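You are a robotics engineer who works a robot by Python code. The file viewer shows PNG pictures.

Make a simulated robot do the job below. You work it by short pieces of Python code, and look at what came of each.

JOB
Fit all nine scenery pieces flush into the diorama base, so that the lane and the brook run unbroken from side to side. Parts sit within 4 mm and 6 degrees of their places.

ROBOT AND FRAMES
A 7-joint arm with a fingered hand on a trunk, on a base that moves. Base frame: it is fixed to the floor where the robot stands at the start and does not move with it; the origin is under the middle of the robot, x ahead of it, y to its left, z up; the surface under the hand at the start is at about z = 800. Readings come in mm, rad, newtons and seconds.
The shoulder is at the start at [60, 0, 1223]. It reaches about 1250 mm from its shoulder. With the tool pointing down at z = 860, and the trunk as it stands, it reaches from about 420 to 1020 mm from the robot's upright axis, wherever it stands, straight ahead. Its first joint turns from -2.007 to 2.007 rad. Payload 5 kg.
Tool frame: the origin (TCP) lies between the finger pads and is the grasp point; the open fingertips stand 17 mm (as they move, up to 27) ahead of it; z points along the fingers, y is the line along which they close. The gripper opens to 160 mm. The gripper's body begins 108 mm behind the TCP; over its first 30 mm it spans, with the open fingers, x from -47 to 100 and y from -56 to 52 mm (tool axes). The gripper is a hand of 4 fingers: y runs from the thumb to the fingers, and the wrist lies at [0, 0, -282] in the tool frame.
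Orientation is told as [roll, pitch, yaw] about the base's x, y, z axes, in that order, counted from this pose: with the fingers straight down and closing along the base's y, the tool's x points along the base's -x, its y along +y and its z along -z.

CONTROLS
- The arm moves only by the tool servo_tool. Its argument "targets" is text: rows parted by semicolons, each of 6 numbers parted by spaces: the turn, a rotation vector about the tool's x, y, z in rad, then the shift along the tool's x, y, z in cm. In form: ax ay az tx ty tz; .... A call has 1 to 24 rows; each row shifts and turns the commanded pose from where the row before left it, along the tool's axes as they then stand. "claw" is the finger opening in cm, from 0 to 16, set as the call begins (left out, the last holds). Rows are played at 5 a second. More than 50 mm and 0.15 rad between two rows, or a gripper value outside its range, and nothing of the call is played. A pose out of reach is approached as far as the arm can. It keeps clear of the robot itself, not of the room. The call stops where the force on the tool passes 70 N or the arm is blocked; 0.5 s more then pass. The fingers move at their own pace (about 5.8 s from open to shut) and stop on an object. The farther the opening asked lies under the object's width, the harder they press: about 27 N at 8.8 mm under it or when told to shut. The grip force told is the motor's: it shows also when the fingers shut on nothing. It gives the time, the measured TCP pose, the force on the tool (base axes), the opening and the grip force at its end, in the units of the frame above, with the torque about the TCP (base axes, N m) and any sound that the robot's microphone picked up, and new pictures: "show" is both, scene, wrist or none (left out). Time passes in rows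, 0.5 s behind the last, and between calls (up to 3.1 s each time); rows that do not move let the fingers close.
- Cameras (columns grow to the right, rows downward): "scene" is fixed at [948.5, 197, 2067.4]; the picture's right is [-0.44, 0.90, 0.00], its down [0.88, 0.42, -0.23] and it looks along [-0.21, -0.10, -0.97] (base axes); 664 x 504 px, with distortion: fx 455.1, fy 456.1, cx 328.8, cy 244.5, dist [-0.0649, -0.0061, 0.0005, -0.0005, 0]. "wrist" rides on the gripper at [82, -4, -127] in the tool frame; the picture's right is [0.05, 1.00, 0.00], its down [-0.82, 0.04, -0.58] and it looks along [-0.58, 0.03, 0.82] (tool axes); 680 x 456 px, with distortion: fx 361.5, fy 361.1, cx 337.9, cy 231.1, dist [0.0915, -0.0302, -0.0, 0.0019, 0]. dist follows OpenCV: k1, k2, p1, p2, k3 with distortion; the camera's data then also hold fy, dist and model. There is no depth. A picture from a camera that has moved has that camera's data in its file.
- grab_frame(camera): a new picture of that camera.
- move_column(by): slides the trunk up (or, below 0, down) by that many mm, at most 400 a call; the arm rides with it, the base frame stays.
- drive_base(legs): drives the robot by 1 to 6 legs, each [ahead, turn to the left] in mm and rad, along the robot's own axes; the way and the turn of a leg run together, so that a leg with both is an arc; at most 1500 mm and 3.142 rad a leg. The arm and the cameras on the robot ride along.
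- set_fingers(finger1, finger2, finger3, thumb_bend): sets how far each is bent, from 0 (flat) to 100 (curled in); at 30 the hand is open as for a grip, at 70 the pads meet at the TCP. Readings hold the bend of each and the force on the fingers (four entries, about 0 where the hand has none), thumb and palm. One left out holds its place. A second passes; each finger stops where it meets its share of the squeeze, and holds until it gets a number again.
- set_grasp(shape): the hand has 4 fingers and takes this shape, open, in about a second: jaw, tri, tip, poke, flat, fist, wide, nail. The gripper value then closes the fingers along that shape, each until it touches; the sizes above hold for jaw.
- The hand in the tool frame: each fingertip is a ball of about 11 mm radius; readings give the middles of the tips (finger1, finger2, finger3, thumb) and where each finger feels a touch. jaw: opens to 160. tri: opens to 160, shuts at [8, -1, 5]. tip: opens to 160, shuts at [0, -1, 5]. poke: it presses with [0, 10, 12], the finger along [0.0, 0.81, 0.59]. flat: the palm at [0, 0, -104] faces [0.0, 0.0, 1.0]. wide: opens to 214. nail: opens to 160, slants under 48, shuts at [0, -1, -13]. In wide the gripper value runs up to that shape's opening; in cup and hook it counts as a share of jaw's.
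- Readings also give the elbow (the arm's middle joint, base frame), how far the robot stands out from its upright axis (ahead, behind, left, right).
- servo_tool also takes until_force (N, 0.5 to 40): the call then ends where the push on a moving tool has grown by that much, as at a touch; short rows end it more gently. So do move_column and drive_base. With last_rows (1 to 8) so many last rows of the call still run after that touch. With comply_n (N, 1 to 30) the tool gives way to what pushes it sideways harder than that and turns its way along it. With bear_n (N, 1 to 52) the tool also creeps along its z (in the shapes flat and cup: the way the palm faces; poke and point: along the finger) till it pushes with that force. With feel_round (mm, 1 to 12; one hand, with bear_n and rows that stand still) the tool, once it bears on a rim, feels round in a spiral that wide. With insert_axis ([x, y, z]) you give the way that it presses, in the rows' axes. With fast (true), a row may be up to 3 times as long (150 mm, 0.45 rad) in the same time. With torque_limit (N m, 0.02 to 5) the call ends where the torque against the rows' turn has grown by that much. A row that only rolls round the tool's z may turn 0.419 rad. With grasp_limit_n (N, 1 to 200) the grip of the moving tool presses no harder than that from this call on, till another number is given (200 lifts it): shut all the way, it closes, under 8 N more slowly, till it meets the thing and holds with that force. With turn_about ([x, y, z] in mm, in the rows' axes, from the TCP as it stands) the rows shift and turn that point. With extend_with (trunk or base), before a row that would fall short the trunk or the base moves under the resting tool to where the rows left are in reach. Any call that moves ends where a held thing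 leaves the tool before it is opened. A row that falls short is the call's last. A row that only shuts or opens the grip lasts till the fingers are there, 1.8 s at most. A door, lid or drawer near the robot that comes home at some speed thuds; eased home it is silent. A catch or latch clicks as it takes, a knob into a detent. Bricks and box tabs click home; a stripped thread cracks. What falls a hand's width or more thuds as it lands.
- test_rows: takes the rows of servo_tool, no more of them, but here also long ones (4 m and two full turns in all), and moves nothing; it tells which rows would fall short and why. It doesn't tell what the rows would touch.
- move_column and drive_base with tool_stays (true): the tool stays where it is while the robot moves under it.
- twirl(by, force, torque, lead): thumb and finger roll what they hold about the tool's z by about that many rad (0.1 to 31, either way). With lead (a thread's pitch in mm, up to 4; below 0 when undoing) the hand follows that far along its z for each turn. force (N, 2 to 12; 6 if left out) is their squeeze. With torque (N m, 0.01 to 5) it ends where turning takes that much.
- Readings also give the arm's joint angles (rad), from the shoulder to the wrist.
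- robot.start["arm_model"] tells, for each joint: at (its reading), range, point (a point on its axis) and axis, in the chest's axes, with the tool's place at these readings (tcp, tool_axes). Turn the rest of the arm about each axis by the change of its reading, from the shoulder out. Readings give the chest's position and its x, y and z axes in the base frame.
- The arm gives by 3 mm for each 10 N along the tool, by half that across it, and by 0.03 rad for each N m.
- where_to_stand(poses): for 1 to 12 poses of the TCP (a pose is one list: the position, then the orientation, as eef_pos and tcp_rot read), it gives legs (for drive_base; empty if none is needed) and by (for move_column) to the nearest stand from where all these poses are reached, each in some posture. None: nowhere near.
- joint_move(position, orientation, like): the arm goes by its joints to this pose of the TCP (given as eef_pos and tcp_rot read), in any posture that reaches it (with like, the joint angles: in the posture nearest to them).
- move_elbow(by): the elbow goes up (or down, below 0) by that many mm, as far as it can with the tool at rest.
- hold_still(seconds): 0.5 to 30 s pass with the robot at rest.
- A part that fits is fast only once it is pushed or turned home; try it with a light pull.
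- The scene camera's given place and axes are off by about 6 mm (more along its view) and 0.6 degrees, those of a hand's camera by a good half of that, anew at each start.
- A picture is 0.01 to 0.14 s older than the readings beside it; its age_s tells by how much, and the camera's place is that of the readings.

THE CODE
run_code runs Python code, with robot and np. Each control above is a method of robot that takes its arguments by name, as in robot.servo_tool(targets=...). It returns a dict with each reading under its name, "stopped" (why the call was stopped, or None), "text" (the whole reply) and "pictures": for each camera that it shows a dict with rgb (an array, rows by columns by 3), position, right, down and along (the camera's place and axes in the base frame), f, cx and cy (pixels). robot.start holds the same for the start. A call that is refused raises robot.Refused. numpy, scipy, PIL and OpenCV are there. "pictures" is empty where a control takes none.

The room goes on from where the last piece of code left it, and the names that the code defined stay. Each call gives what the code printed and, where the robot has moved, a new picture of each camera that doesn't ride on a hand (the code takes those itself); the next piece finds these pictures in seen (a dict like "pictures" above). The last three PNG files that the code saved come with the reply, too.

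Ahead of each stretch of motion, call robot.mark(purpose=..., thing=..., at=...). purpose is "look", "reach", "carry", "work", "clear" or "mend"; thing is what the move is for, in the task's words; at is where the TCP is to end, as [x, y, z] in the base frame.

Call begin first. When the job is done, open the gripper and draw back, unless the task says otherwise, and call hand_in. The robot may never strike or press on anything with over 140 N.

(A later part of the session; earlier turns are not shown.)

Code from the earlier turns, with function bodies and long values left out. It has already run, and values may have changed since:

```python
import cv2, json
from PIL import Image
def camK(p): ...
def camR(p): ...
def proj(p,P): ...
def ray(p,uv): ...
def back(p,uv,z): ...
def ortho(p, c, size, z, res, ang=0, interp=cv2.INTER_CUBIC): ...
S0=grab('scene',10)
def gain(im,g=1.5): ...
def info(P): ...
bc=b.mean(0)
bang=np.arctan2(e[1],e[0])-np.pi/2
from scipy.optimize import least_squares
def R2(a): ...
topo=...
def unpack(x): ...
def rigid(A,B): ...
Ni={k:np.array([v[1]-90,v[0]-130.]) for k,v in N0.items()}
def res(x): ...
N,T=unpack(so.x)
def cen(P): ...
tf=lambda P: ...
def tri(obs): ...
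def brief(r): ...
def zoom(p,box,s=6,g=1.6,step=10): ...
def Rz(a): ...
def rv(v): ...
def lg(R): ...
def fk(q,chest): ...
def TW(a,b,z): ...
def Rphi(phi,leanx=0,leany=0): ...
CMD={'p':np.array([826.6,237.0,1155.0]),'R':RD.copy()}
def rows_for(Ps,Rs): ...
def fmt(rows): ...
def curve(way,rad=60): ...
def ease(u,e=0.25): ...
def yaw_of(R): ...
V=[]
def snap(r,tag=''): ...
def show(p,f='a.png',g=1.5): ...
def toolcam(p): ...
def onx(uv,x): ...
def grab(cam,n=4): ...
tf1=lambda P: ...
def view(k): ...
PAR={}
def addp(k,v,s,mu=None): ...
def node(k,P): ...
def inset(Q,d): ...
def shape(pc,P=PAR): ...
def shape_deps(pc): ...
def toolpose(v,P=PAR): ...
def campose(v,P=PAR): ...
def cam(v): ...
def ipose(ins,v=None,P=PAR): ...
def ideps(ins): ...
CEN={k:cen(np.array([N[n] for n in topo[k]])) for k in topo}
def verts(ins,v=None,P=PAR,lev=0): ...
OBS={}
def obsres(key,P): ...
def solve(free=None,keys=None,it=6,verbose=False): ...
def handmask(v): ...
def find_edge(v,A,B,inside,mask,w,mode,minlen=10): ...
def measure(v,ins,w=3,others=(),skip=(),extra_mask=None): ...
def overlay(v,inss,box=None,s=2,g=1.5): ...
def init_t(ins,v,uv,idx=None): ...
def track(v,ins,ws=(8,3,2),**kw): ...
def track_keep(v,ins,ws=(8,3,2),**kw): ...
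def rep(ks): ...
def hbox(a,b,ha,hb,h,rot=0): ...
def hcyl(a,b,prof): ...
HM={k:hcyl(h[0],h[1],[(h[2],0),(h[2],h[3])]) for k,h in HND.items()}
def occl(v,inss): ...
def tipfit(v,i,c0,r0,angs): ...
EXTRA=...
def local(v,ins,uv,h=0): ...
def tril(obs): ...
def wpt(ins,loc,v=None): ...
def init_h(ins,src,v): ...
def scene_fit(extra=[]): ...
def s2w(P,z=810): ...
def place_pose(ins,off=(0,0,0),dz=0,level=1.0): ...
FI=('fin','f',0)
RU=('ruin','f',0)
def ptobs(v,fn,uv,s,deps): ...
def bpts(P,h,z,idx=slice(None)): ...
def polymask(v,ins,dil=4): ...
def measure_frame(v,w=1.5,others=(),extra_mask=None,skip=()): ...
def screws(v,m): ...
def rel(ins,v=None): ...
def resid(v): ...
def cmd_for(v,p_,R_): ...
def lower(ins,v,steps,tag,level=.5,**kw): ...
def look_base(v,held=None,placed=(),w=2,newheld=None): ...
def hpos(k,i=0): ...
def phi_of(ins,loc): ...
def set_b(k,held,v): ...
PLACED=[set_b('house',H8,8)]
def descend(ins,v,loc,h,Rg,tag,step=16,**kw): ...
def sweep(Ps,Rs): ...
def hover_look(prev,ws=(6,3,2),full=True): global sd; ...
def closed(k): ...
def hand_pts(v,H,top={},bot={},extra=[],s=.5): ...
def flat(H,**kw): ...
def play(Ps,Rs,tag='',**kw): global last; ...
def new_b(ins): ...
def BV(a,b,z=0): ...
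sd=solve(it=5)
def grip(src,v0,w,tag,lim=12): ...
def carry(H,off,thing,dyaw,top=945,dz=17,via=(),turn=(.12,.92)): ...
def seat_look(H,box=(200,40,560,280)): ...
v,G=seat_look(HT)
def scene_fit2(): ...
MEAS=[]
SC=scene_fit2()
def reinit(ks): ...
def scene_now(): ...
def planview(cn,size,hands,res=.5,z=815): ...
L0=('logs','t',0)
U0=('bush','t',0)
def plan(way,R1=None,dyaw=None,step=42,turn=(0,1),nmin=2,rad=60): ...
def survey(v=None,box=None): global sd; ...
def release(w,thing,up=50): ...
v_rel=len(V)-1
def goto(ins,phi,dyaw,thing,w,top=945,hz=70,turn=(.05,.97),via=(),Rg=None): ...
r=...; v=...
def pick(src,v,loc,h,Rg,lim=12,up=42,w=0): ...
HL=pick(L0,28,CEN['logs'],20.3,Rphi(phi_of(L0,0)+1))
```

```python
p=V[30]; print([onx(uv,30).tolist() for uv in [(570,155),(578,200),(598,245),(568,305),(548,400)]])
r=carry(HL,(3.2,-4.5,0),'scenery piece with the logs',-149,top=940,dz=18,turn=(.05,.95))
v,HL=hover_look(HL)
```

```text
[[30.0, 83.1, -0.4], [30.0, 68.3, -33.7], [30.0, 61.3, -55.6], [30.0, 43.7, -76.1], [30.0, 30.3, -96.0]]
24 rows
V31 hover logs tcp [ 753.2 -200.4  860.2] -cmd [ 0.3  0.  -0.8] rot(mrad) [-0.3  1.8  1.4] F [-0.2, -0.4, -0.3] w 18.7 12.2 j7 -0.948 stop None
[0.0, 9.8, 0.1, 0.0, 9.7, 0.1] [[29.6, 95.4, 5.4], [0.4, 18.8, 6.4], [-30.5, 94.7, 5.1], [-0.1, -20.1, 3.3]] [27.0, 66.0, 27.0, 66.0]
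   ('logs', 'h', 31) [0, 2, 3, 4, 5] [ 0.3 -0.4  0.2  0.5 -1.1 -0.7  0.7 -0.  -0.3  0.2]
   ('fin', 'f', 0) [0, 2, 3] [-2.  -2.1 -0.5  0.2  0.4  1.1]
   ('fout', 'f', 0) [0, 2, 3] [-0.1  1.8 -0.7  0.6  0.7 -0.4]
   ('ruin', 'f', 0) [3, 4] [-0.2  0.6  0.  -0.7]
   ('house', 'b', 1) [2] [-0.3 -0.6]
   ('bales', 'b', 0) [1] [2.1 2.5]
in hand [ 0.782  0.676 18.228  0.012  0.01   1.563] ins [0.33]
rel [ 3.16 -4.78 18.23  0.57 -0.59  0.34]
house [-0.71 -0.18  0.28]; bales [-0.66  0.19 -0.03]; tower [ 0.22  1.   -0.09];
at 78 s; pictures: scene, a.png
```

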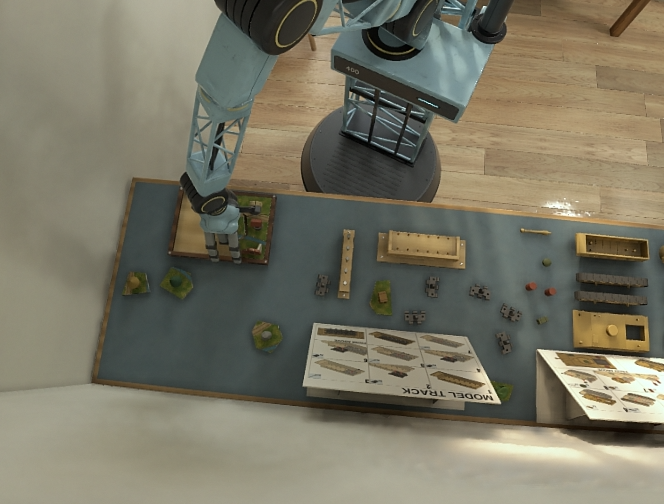

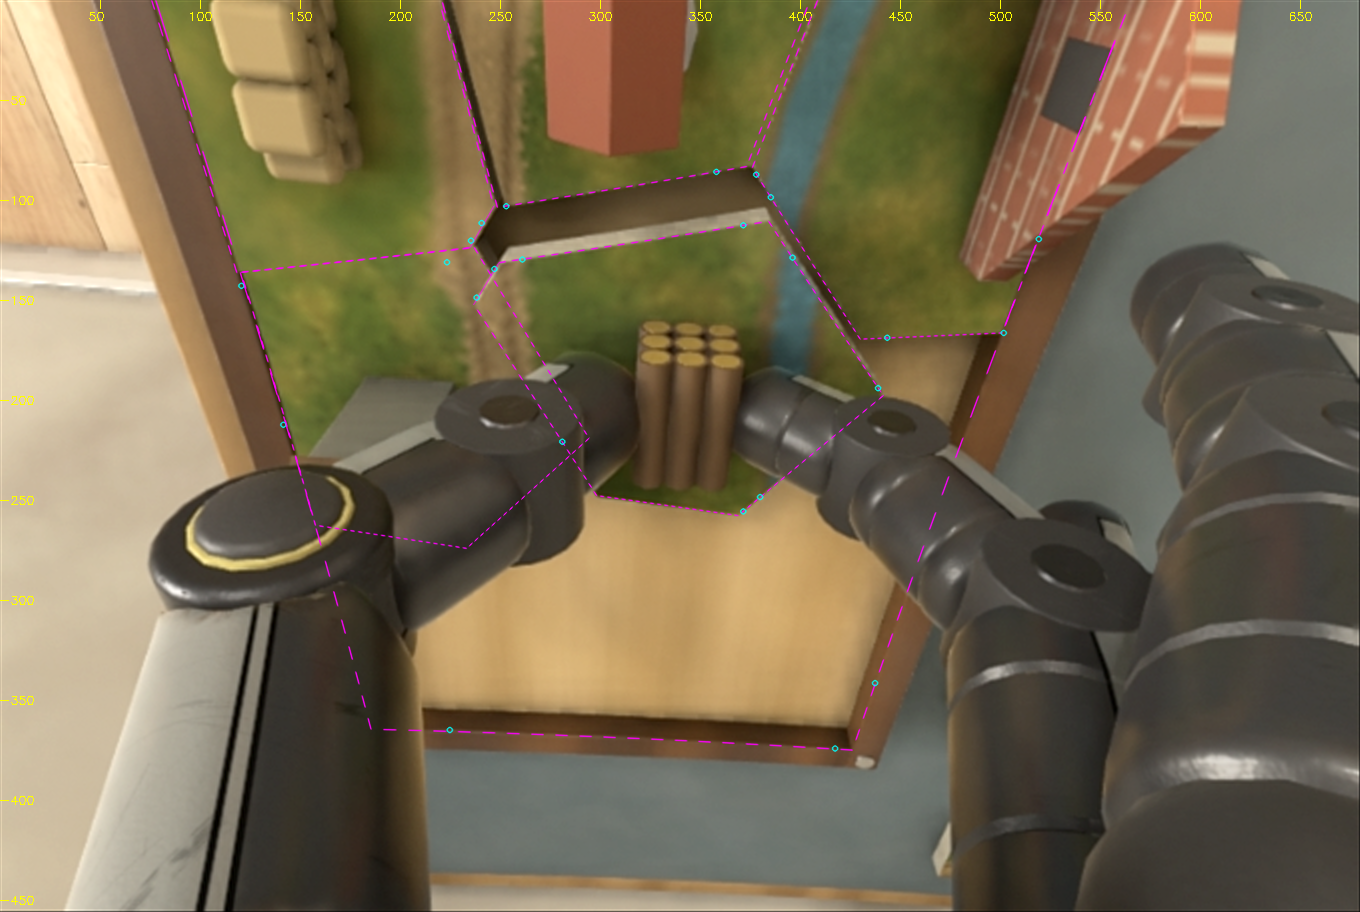

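```python
def bpoly(ins,P=PAR):
    if ins[1]=='f': return shape(ins[0],P)
    x=P[ins]; return shape(ins[0],P)@R2(x[2]).T+x[:2]
def edge_gap(k,Q,e,P=PAR,placed=None):
    t=topo[k]; a,b=t[e],t[(e+1)%len(t)]; A,B=Q[e],Q[(e+1)%len(t)]; nb=[j for j in topo if j!=k and a in topo[j] and b in topo[j]]
    if not nb:
        ax=0 if abs(Ni[a][0])==90 and Ni[a][0]==Ni[b][0] else 1
        return 'wall',np.array([P['fin'][ax]-abs(A[ax]),P['fin'][ax]-abs(B[ax])])
    o=[i for i in (PLACED if placed is None else placed)+[RU] if i[0]==nb[0]]
    if not o: return None
    W=bpoly(o[0],P); C,D=W[topo[nb[0]].index(a)],W[topo[nb[0]].index(b)]; d=(B-A)/np.linalg.norm(B-A); n=np.array([-d[1],d[0]])
    return nb[0],np.array([(C-A)@n,(D-B)@n])
def gaps(k,off):
    Q=(shape(k)-CEN[k])@R2(np.radians(off[2])).T+CEN[k]+off[:2]
    return [(g[0],g[1].round(2).tolist()) for g in (edge_gap(k,Q,e) for e in range(len(Q))) if g]
def contact(ins,e,val,s,other=None):
    pl=[other] if other else []
    EXTRA.append((lambda P:(edge_gap(ins[0],bpoly(ins,P),e,P,pl)[1]-val)/s,[ins,'fin']+pl+shape_deps(ins[0])+shape_deps(other[0] if other else 'ruin')))
PH,PB,PT=PLACED
contact(PH,1,.1,.12); contact(PB,3,.1,.15); contact(PB,0,1.8,.2,PH); contact(PT,1,.05,.12,PB); contact(PB,4,.05,.15)
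OBS[(31,FI)]=[o for o in OBS[(31,FI)] if o[0]!=0]
sd=solve(it=5); rep(['ins','fin','half','zb','th']); print([(i[0],rel(i)[[0,1,5]].round(2)) for i in PLACED])
print(gaps('logs',(3.7,-5,0)),gaps('logs',(-.3,.8,0)),sep='\n')
r=lower(HL,31,[(3.7,-5,0,14),(3.7,-5,0,10),(3.7,-5,0,6),(3.2,-4.3,0,3),(2,-2.5,0,1.2),(.5,-.3,0,.4),(-.5,1.4,0,-.2),(-.7,2.0,0,-.9)],'logs down',until_force=4); print(r['finger forces'],r['fingertips'])
v,G=seat_look(HL,(130,30,490,280))
```

```text
ins [0.325] +- [0.0486]
fin [ 89.688  129.3257] +- [0.0893 0.1353]
half [ 89.7007 129.1354] +- [0.2122 0.1649]
zb [824.0496] +- [0.3179]
th [8.8522] +- [0.2219]
[('house', array([0.65, 0.15, 0.18])), ('bales', array([-0.54,  0.37, -0.03])), ('tower', array([ 0.18,  1.11, -0.08]))]
[('tower', [1.01, 0.93]), ('bales', [7.13, 7.12]), ('house', [6.24, 6.42]), ('ruin', [1.04, 1.04])]
[('tower', [0.12, 0.04]), ('bales', [0.63, 0.63]), ('house', [-0.3, -0.13]), ('ruin', [0.36, 0.36])]
V32 logs down tcp [ 749.1 -196.6  843.1] -cmd [ 1.7 -0.7  0.7] rot(mrad) [ 5.8 -2.4 -0.7] F [-0.3, -0.7, -0.3] w 18.7 11.6 j7 -0.942 stop stopped in row 8: the force on the tool changed by as much as was asked; the commanded pose now lies on the row's line, as far along as the tool got
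clock: 80.3
eef_pos: [748.6, -197.3, 843.0]
tcp_rot: [-0.002, -0.002, -1.199]
force: [-0.3, -0.7, -0.3]
ft_torque: [0.0, -0.02, 0.02]
grip_width: 18.7
finger_force: 11.6
shape: tip
bend: [27.0, 66.0, 27.0, 66.0]
finger forces: [0.0, 10.1, 0.0, 0.0, 10.5, 0.1]
fingertips: [[29.6, 95.4, 5.4], [-0.4, 19.3, 5.1], [-30.5, 94.7, 5.1], [-0.1, -20.1, 3.3]]
touch: [-, [0.5, 11.2, 5.6], -, [-0.6, -9.7, 3.7]]
joint angles: [0.225, 0.806, -0.138, 1.974, 0.267, 0.379, -0.942]
elbow: [567.1, -93.9, 1538.2]
joints allow a turn about the tool's z of: [4.712, -3.316]
trunk travel left (down, up): [-579.0, 411.0]
robot x, y, heading: [128.7, 0.1, -0.002]
stands out: [735.0, 310.0, 350.0, 350.0]
chest position: [130.4, 0.4, 1222.8]
chest axes: [[1.0, 0.0, -0.0001], [0.0, 1.0, 0.0001], [0.0001, -0.0001, 1.0]]
stopped in row 8: the force on the tool changed by as much as was asked; the commanded pose now lies on the row's line, as far along as the tool got
[0.0, 10.1, 0.0, 0.0, 10.5, 0.1] [[29.6, 95.4, 5.4], [-0.4, 19.3, 5.1], [-30.5, 94.7, 5.1], [-0.1, -20.1, 3.3]]
rel [ 0.99 -0.45  0.95  0.16  0.66 -0.21] in hand [ 0.402  0.868 18.137 -0.012  0.003  1.561]
at 80 s; pictures: scene, a.png
```

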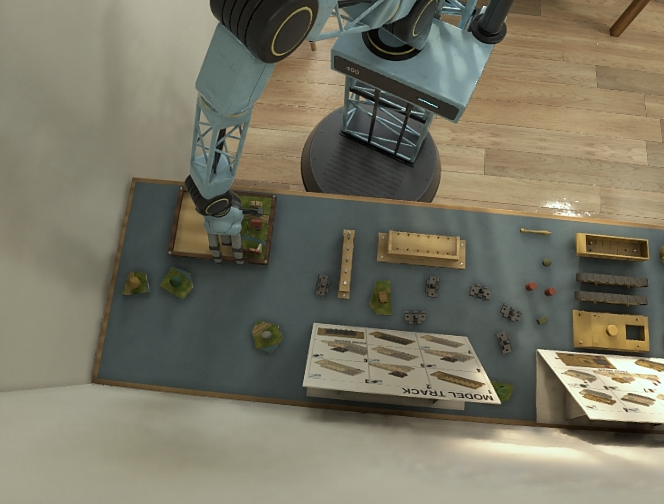

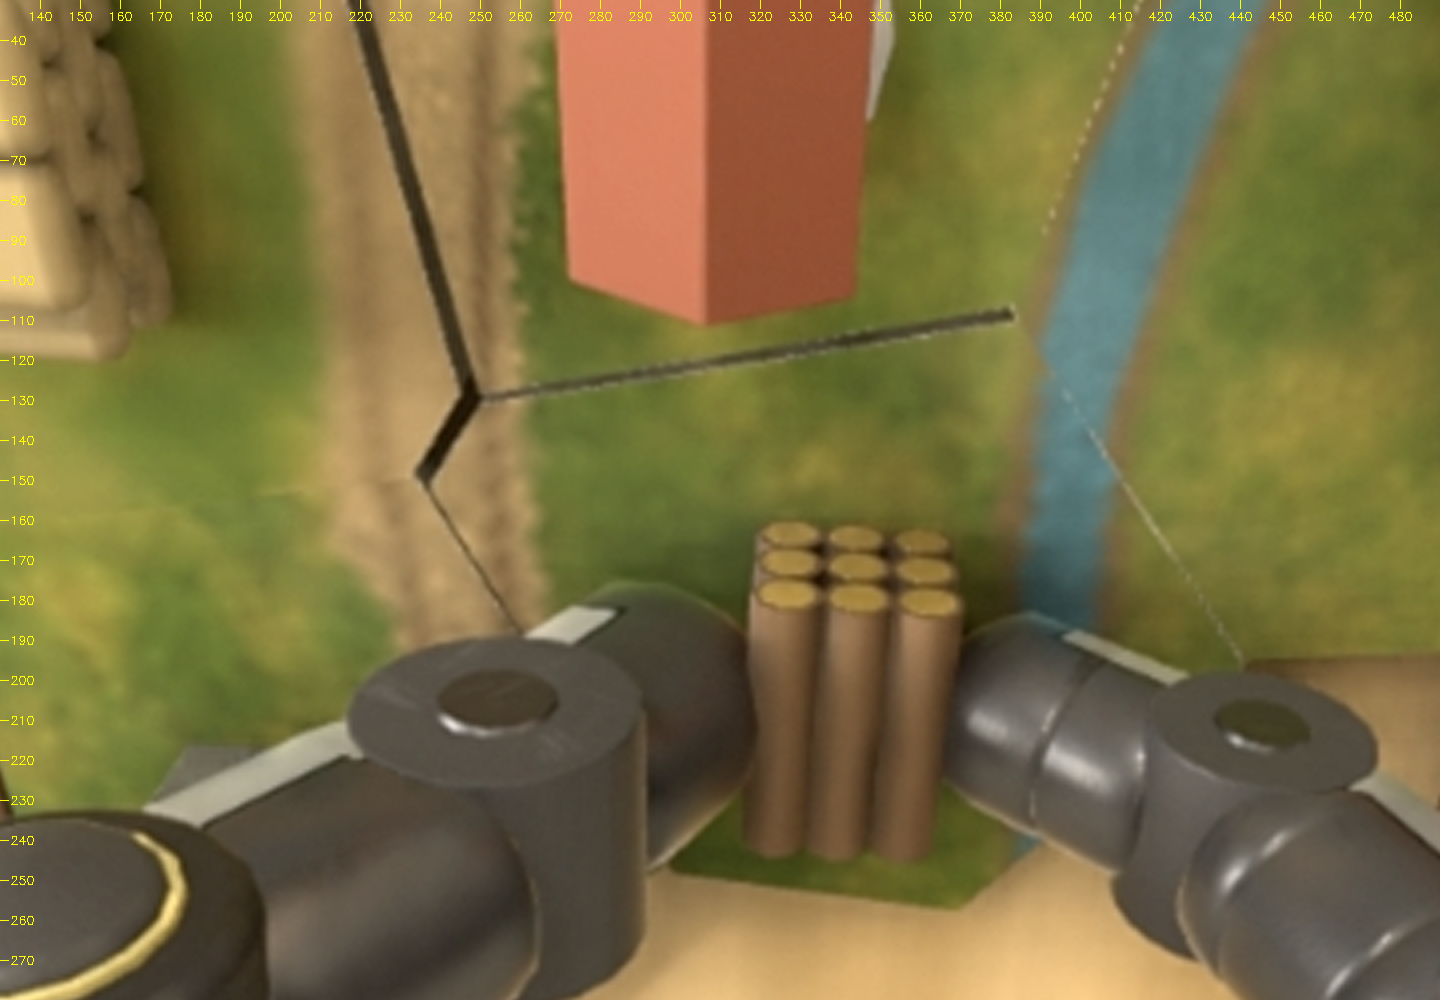

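```python
robot.mark(purpose='work',thing='scenery piece with the logs',at=place_pose(G)[0].round().tolist())
p0=CMD['p'].copy(); r=play([p0+BV(-1.1,1.0,-.5),p0+BV(-2.0,2.0,-1.0)],[CMD['R']]*2,'logs home'); print(r['finger forces'])
v,G=seat_look(G,(130,30,490,280))
```

```text
V33 logs home tcp [ 748.6 -195.9  843.2] -cmd [ 3.8 -1.2  1.7] rot(mrad) [ 5.6 -3.   0.3] F [2.3, -2.6, 0.8] w 18.7 12.0 j7 -0.944 stop None
[0.1, 11.0, 0.1, 0.0, 9.9, 0.0]
rel [-0.05  2.23  2.13  0.3  -1.08  0.71] in hand [ 1.717  0.832 16.914  0.019  0.006  1.576]
at 81 s; pictures: scene, a.png
```

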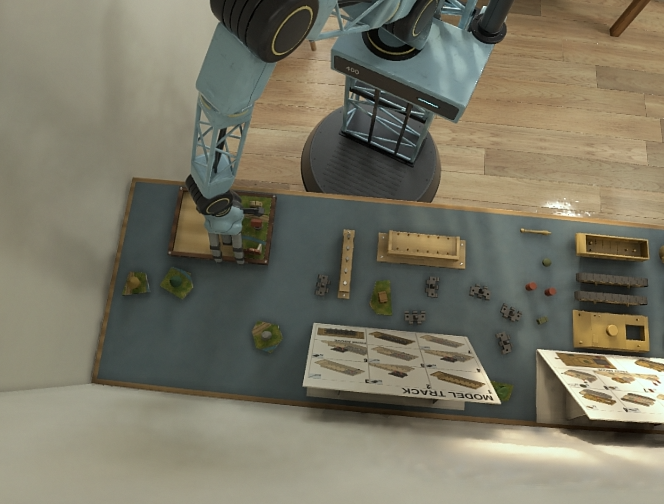

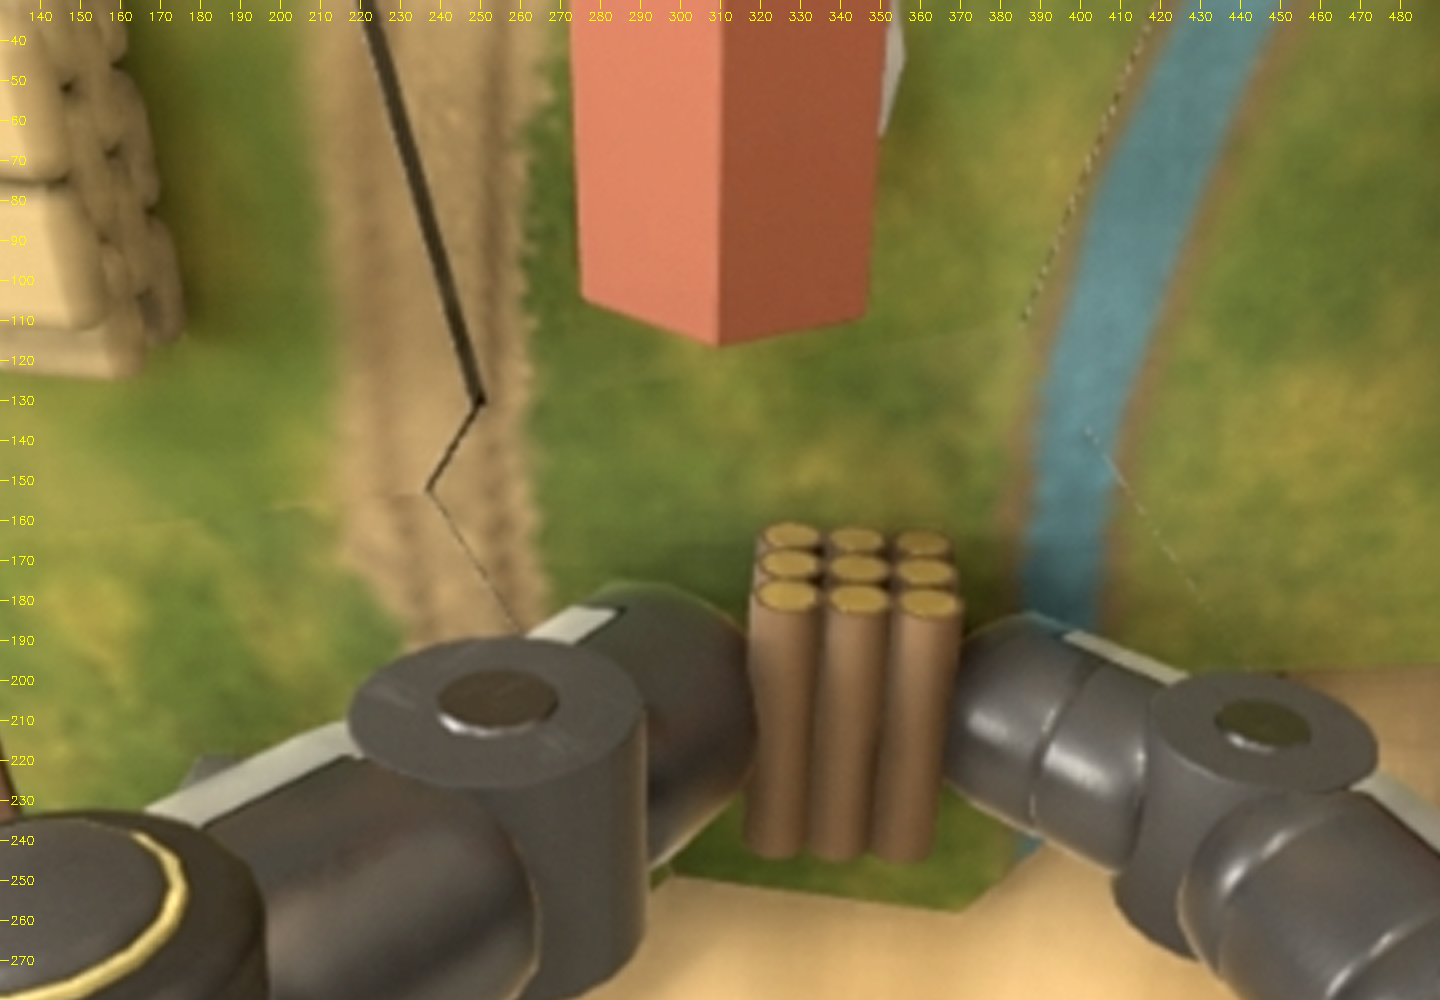

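```python
PL=('logs','b',0); addp(PL,[0,.5,0],np.array([5,5,.04])); PLACED.append(PL); PT=new_b(PT)
r=release(3.5,'scenery piece with the logs',up=55); v_rel=len(V)-1
if not r['stopped'] and max(r['finger forces'])<.5:
    robot.mark(purpose='reach',thing='scenery piece with the bush',at=(hpos('bush')+[0,0,21]).round().tolist())
    r=robot.set_fingers(finger1=46,finger3=46,finger2=58,thumb_bend=58)
    Ps,Rs=plan([np.r_[CMD['p'][:2],950],TW(760,280,965),TW(880,314,955)],Rphi(90),dyaw=90,turn=(.1,.95),rad=45); sweep(Ps,Rs)
    r=play(Ps,Rs,'before cards'); print(r['bend'],r['fingertips'])
    v=len(V)-1; Image.fromarray(overlay(v,[U0])).save('a.png')
```

```text
V34 release tcp [ 747.  -195.6  897.5] -cmd [ 2.2 -0.9  1.1] rot(mrad) [ 1.9 -1.   0.5] F [-0.2, -0.4, -0.2] w 34.5 0.0 j7 -0.916 stop None
[0.0, 0.1, 0.0, 0.1, 0.1, 0.1] [2.0, 61.0, 2.0, 61.0]
[ 627.9 -445.5] 903 1 | [ 627.9 -445.4] 924 1 | [ 632.2 -421.4] 944 1 | [ 639.7 -380.3] 951 3 | [ 647.4 -338.4] 952 6 | [ 655.  -296.6] 953 11 | [ 662.6 -254.8] 954 16 | [ 670.2 -213. ] 955 22 | [ 677.8 -171.1] 956 27 | [ 685.4 -129.3] 957 32 | [693.1 -87.5] 957 37 | [700.7 -45.7] 958 42 | [708.3  -3.8] 959 47 | [715.9  38. ] 960 53 | [723.5  79.8] 961 58 | [731.2 121.6] 962 63 | [738.8 163.5] 963 68 | [746.7 205.2] 963 73 | [759.2 245.8] 964 78 | [782.8 280.8] 963 83 | [821.2 297.3] 960 87 | [853.9 306.6] 957 89 | [873.5 312.1] 956 90 | [880. 314.] 955 90 | (picture still changing)
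(picture still changing)
V35 before cards tcp [714.4 604.3 956.8] -cmd [ 2.2 -0.5  1.8] rot(mrad) [-1.4  1.4 -4.6] F [0.6, -0.3, 0.5] w 86.7 0.1 j7 -0.965 stop None
[46.0, 57.0, 46.0, 57.0] [[30.0, 58.1, 5.5], [0.3, 36.8, 7.3], [-30.4, 58.3, 6.2], [-0.4, -38.8, 4.5]]
at 90 s; pictures: scene, b.png, a.png
```

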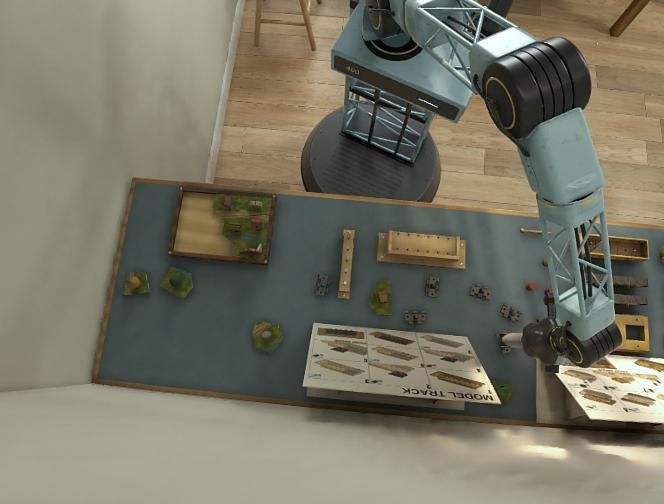

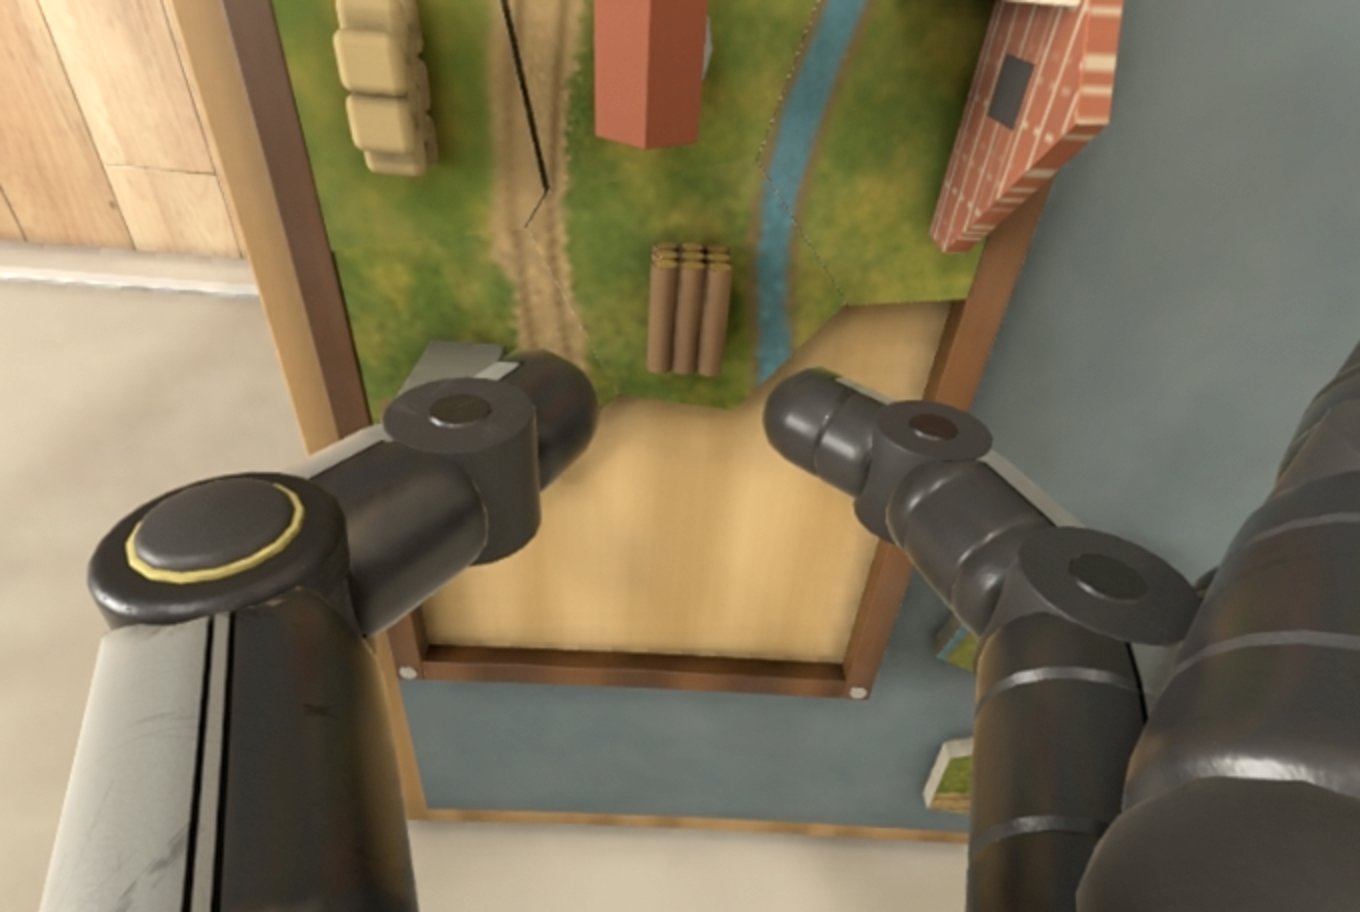

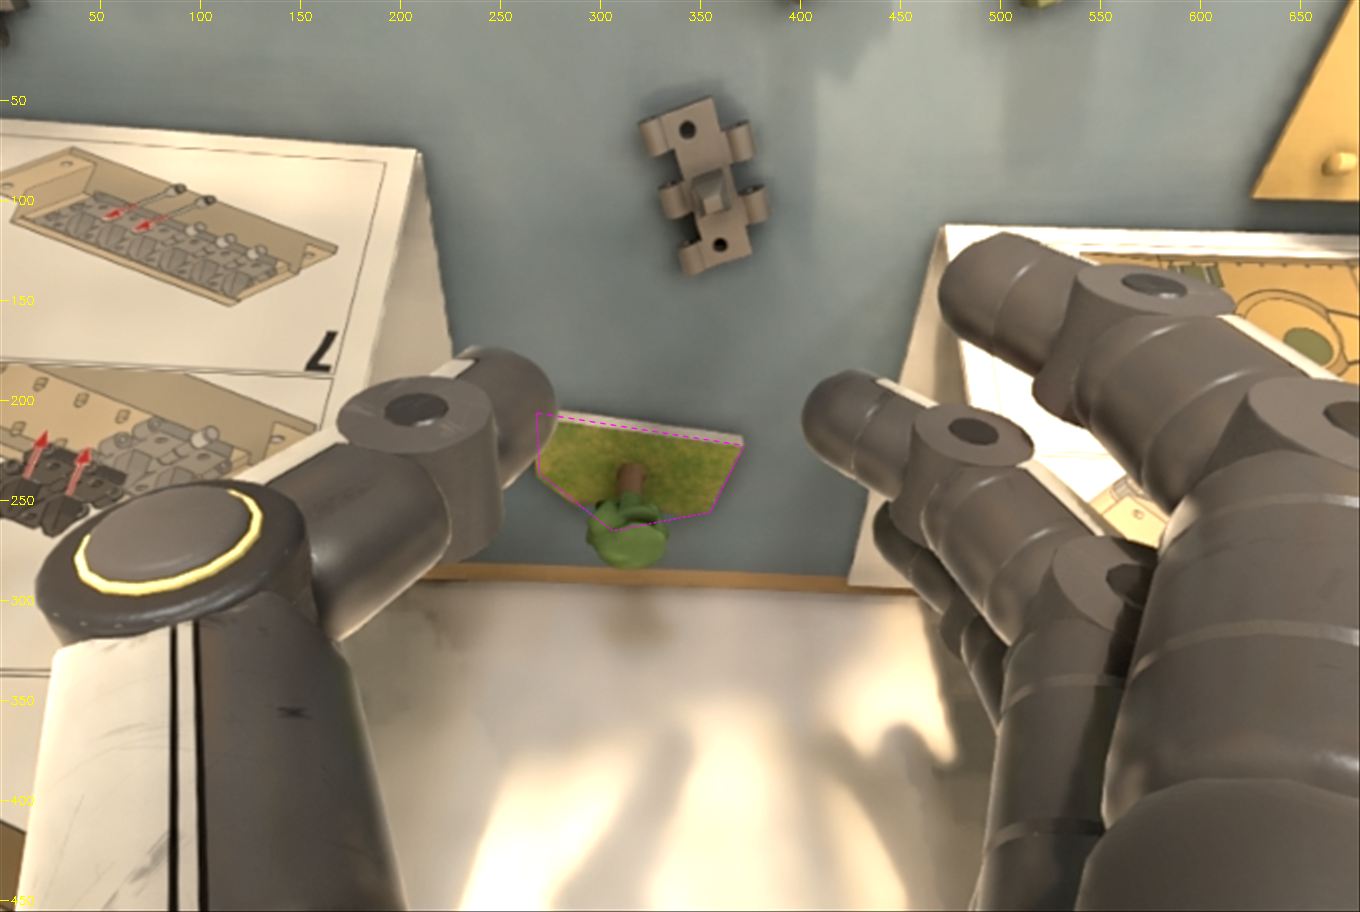

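```python
HM['bush']=hcyl(*CEN['bush'],[(8,0),(21,32),(21,50),(10,60)]); track(35,U0,(4,2)); survey(34); resid(35)
c=cam(35); print('card edges',tf1(back(c,[(209,74),(227,170),(471,112),(424,292)],802)),'table back',tf1(back(c,[(300,290),(400,295)],800)))
print(tf1(hpos('bush')),CEN['bush'],local(35,U0,[(315.5,231),(308,237),(323,237)]).round(1))
def onplane(v,ins,uv):
    # vertical plane through the piece's centre, square to the view: gives (sideways, height)
    t=wpt(ins,np.r_[CEN[ins[0]],0],v); c=cam(v); n=t-c['position']; n[2]=0; n/=np.linalg.norm(n); d=ray(c,uv); X=c['position']+d*((t-c['position'])@n/(d@n))[:,None]-t
    return np.c_[X@np.cross([0,0,1],n),X[:,2]].round(1)
print(onplane(35,U0,[(293,265),(334,270),(316,270),(316,284),(314,247),(303,255),(322,256)]))
p=V[35]; print('thumb out',onx((18,292),14),onx((30,320),8))
Image.fromarray(np.hstack([zoom(V[35],(275,210,355,295),10,1.8),cv2.resize(gain(ortho(scene_now(),hpos('bush'),(100,140),855,.2,bang),1.8),(607,850))])).save('a.png')
```

```text
('fout', 'f', 0) [0, 2, 3] [-0.8  0.6 -0.4 -0.3 -0.5 -0.6]
   ('ruin', 'f', 0) [3] [0.2 0.2]
   ('tower', 'b', 1) [3] [-0.5  0.5]
   ('logs', 'b', 0) [0, 1] [-0.4  0.4  0.6 -0.5]
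   screws [3] [1.1 0.1]
house [0.61 0.19 0.17]; bales [-0.65  0.4  -0.03]; tower [ 0.71  2.5  -1.75]; logs [-0.38  0.62  0.65]; ins [0.3]
   ('bush', 't', 0) [0, 1, 2, 3] [ 0.1  0.5 -0.  -0.2 -0.   1.9  0.6 -0.6]
card edges [[ 867.2  217.8]
 [ 942.2  220.4]
 [ 884.   412.9]
 [1075.9  414.3]] table back [[1082.9  280.7]
 [1084.1  390. ]]
[1003.2  296.9] [64.84166201 -4.38979016] [[ 72.   -3.4   0. ]
 [ 63.9   2.7   0. ]
 [ 66.2 -11.2   0. ]]
[[-16.8  42. ]
 [ 17.9  44. ]
 [  2.8  45.9]
 [  3.7  62.5]
 [ -0.7  15.1]
 [ -9.6  27.7]
 [  7.1  26.9]]
thumb out [ 14.  -76.6 -62.3] [  8.  -74.2 -65.6]
at 90 s; pictures: a.png
```

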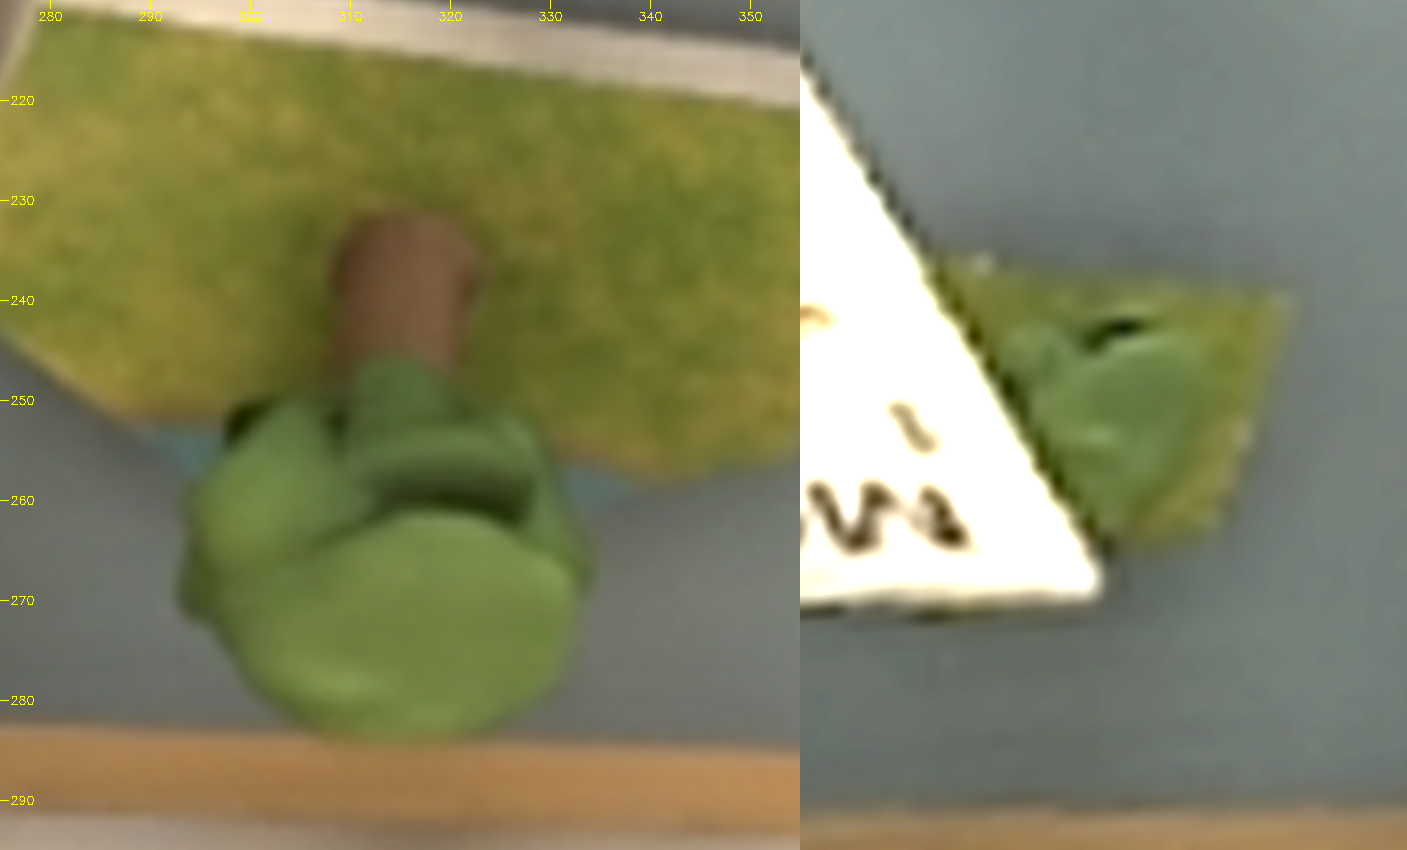

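```python
o=np.array([1.6,0,1.2])
Ps,Rs=plan([TW(995,314,912)-o,TW(1003.2,303,891)-o],Rphi(96),step=26,rad=20)
print(robot.test_rows(targets=fmt(rows_for(list(Ps)+[TW(1003,297,830)],Rs+[Rs[-1]])))['text'])
r=play(Ps,Rs,'over bush'); print(r['finger forces'])
v=len(V)-1; track_keep(v,U0,(5,2)); sd=solve(it=4); resid(v)
Image.fromarray(overlay(v,[U0])).save('a.png'); Image.fromarray(zoom(V[v],(270,110,390,235),8,1.8)).save('b.png')
```

```text
every row is in reach
fingertips at the last pose, as now bent (base frame): [[783.0, 670.0, 827.0], [819.0, 665.0, 826.0], [836.0, 698.0, 827.0], [853.0, 597.0, 829.0]]
V36 over bush tcp [832.8 637.2 892.4] -cmd [ 3.1 -0.9  2.6] rot(mrad) [ 3.7 -1.7  2. ] F [0.5, 0.0, 0.0] w 86.7 0.1 j7 -1.175 stop None
[0.0, 0.1, 0.0, 0.1, 0.1, 0.1]
   ('bush', 't', 0) [0, 1, 2, 3, 4] [ 0.3  0.4  0.1 -0.5  0.   0.6  0.3  0.  -0.6  0.1]
at 92 s; pictures: scene, a.png, b.png
```

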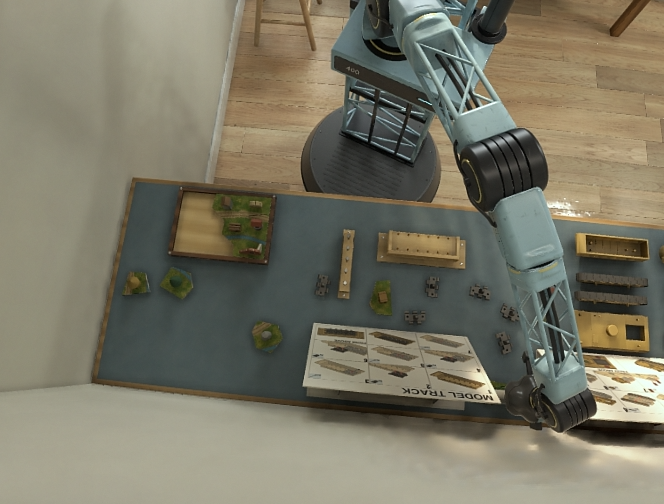

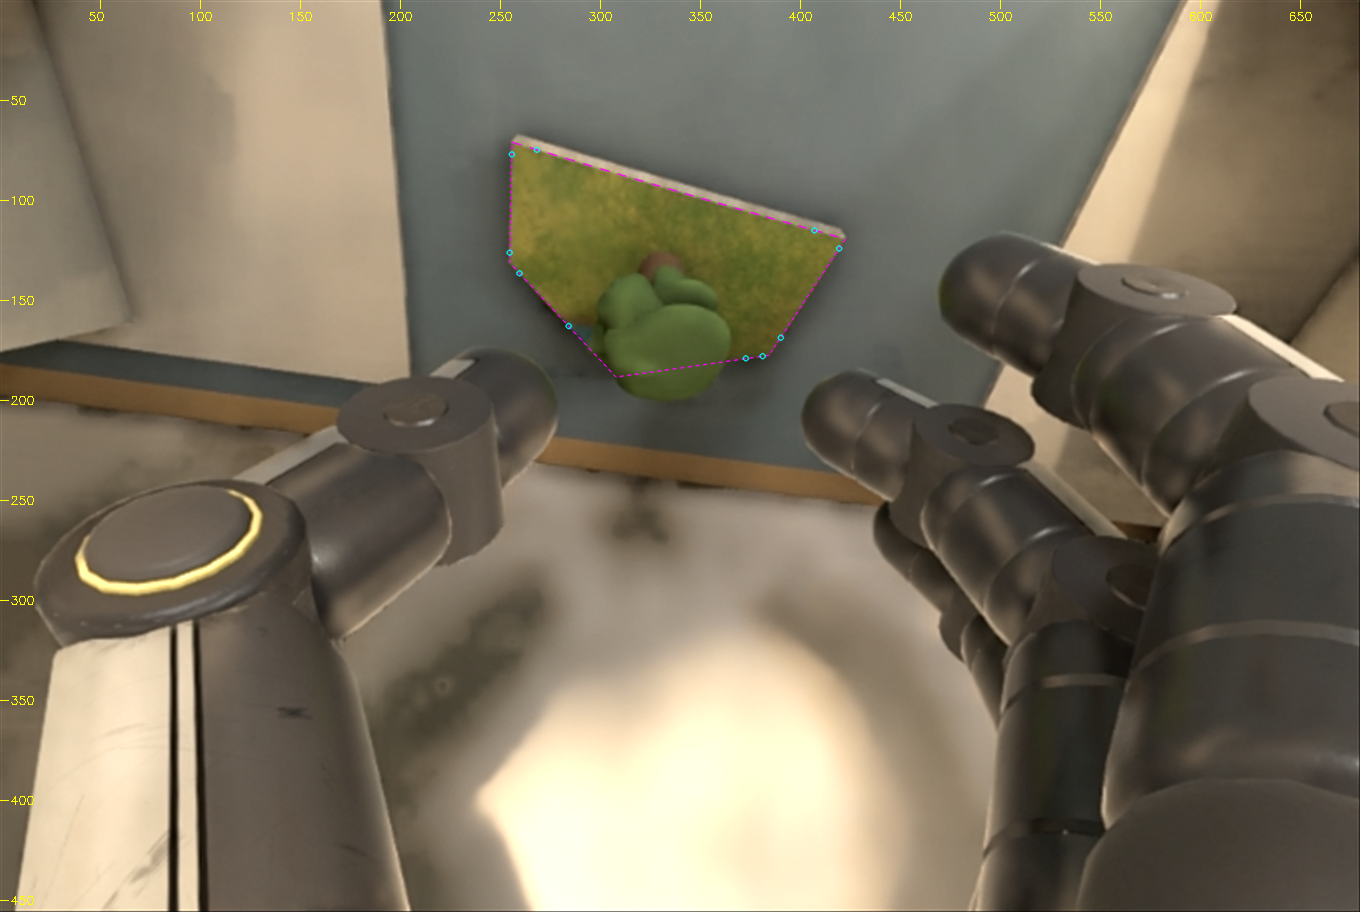

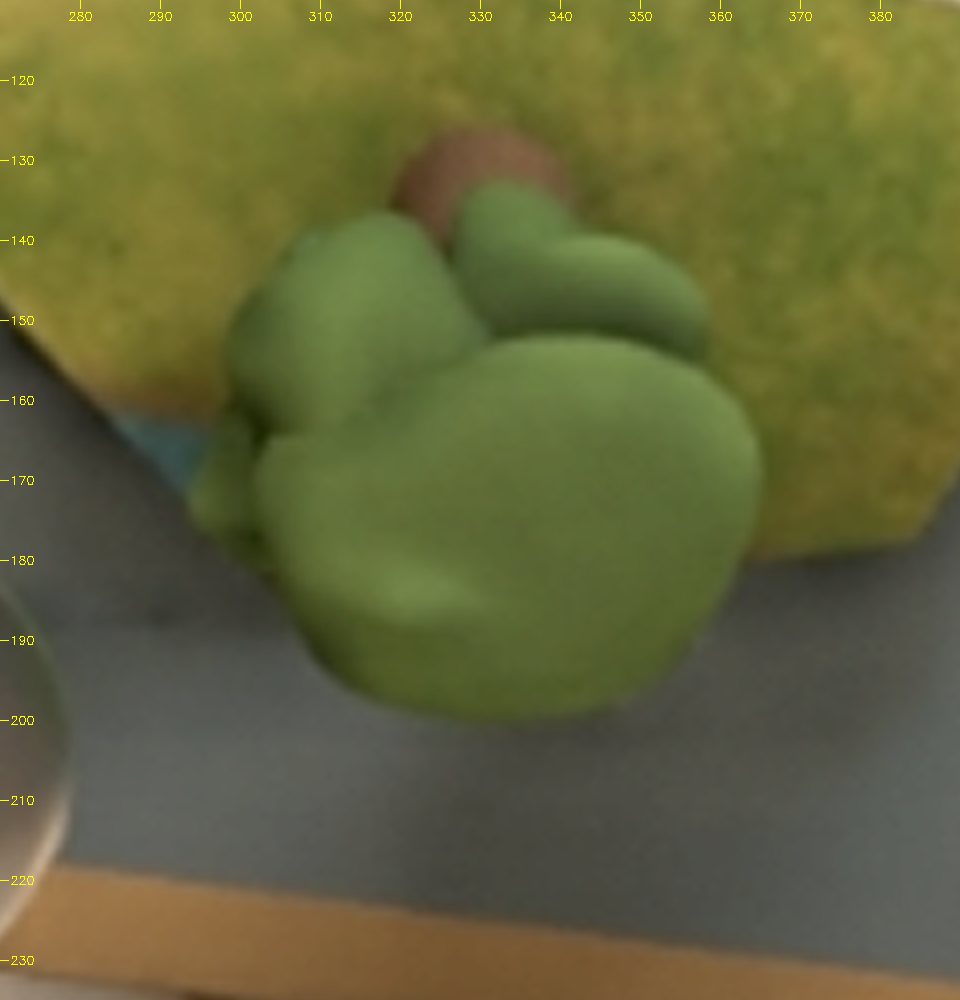

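```python
for nm,a,b_ in [('left lobe',(293.5,172),(293,268)),('front lobe',(333,133),(314.5,246)),('lf lobe',(318,137),(305,250)),('centre',(330.5,167),(314,266)),('bump',(322,184),(308,278))]: print(nm,tril([(36,U0,a),(35,U0,b_)])-np.r_[CEN['bush'],0].round(1))
sil={36:[(293.5,172),(298,153),(309,138),(318,136.5),(333,132.5),(350,140),(358,148),(365,168),(361,183),(350,197),(335,200),(318,198),(308,191)],35:[(293,268),(294,259),(298,251),(314.5,245.5),(327,252),(334,266),(331,276),(323,283),(314,284.3),(304,282),(298,276)]}
def rs(x):
    out=[]
    for v,U in sil.items():
        t,R=ipose(U0); c=cam(v); d=ray(c,U)@R; d/=np.linalg.norm(d,axis=1)[:,None]; o_=(c['position']-t)@R
        out+=list(np.linalg.norm(np.cross(x[:3]-o_,d),axis=1)-x[3])
    return out
so=least_squares(rs,np.r_[CEN['bush'],42,17]); print(so.x.round(1),CEN['bush'],cen(shape('bush')),so.fun.round(1))
```

```text
left lobe [-9.7 16.7 35.8]
front lobe [14.8  1.4 32.4]
lf lobe [12.5  8.6 36.5]
centre [ 1.4 -0.7 42.6]
bump [-3.3  2.6 53.1]
[64.4 -5.  39.2 17.2] [64.84166201 -4.38979016] [64.56155377 -4.4448466 ] [ 1.6  0.4  0.6 -0.9 -0.  -0.3 -0.1  0.7  0.6  1.1 -0.4 -0.4 -0.7  0.4  0.2  0.7 -0.6 -1.3  0.3  0.4  0.1 -0.8 -0.7 -1.1]
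at 92 s; pictures: none, as the robot has not moved
```

```python
HM['bush']=hcyl(*CEN['bush'],[(8,0),(19,30),(20,40),(16,52),(6,58)]); measure(36,U0,2)
r=descend(U0,36,[64.5,-4.7],43.7,Rphi(96),'at bush'); v0=len(V)-1
track_keep(v0,U0,(4,2)); solve([('v',v0)],[(v0,U0)],it=4); resid(v0); print(r['finger forces']); Image.fromarray(overlay(v0,[U0])).save('b.png')
if not r['stopped'] and len(OBS[(v0,U0)])>=3 and np.abs(obsres((v0,U0),PAR)).mean()<2: HU=grip(U0,v0,0,'grip bush')
```

```text
(picture still changing)
(picture still changing)
V37 at bush tcp [834.2 633.  854.2] -cmd [ 2.4 -0.1  3. ] rot(mrad) [ 5.4 -1.5  3. ] F [-0.1, -0.4, 0.6] w 86.7 0.1 j7 -1.178 stop None
   ('bush', 't', 0) [0, 1, 3, 4] [ 0.  -0.2 -0.2 -0.3  0.5  0.  -0.5 -0.2]
[0.1, 0.0, 0.0, 0.0, 0.0, 0.0]
before [ 0.944 -0.652 44.14  -0.001  0.001  2.928]
V38 grip bush tcp [834.3 633.2 854.2] -cmd [2.5 0.1 3.1] rot(mrad) [ 6.1 -1.4  3.2] F [-1.0, -0.3, -0.6] w 30.3 12.7 j7 -1.178 stop None
[0.1, 9.3, 0.0, 0.0, 9.3, 0.0] [[29.9, 107.6, -1.9], [-0.5, 23.8, 6.2], [-29.7, 108.9, -2.2], [-0.2, -28.3, 4.0]] [16.0, 64.0, 15.0, 61.0] [None, [-3.6, 16.0, 7.0], None, [-4.3, -19.3, 3.4]]
after [ 0.439 -1.365 43.669 -0.005 -0.001  2.911]
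   ('bush', 'h', 'g37') [0, 1, 3, 4] [ 0.1 -0.1 -0.1 -0.  -0.1  0.1  0.2 -0.3]
at 96 s; pictures: scene, b.png, a.png
```

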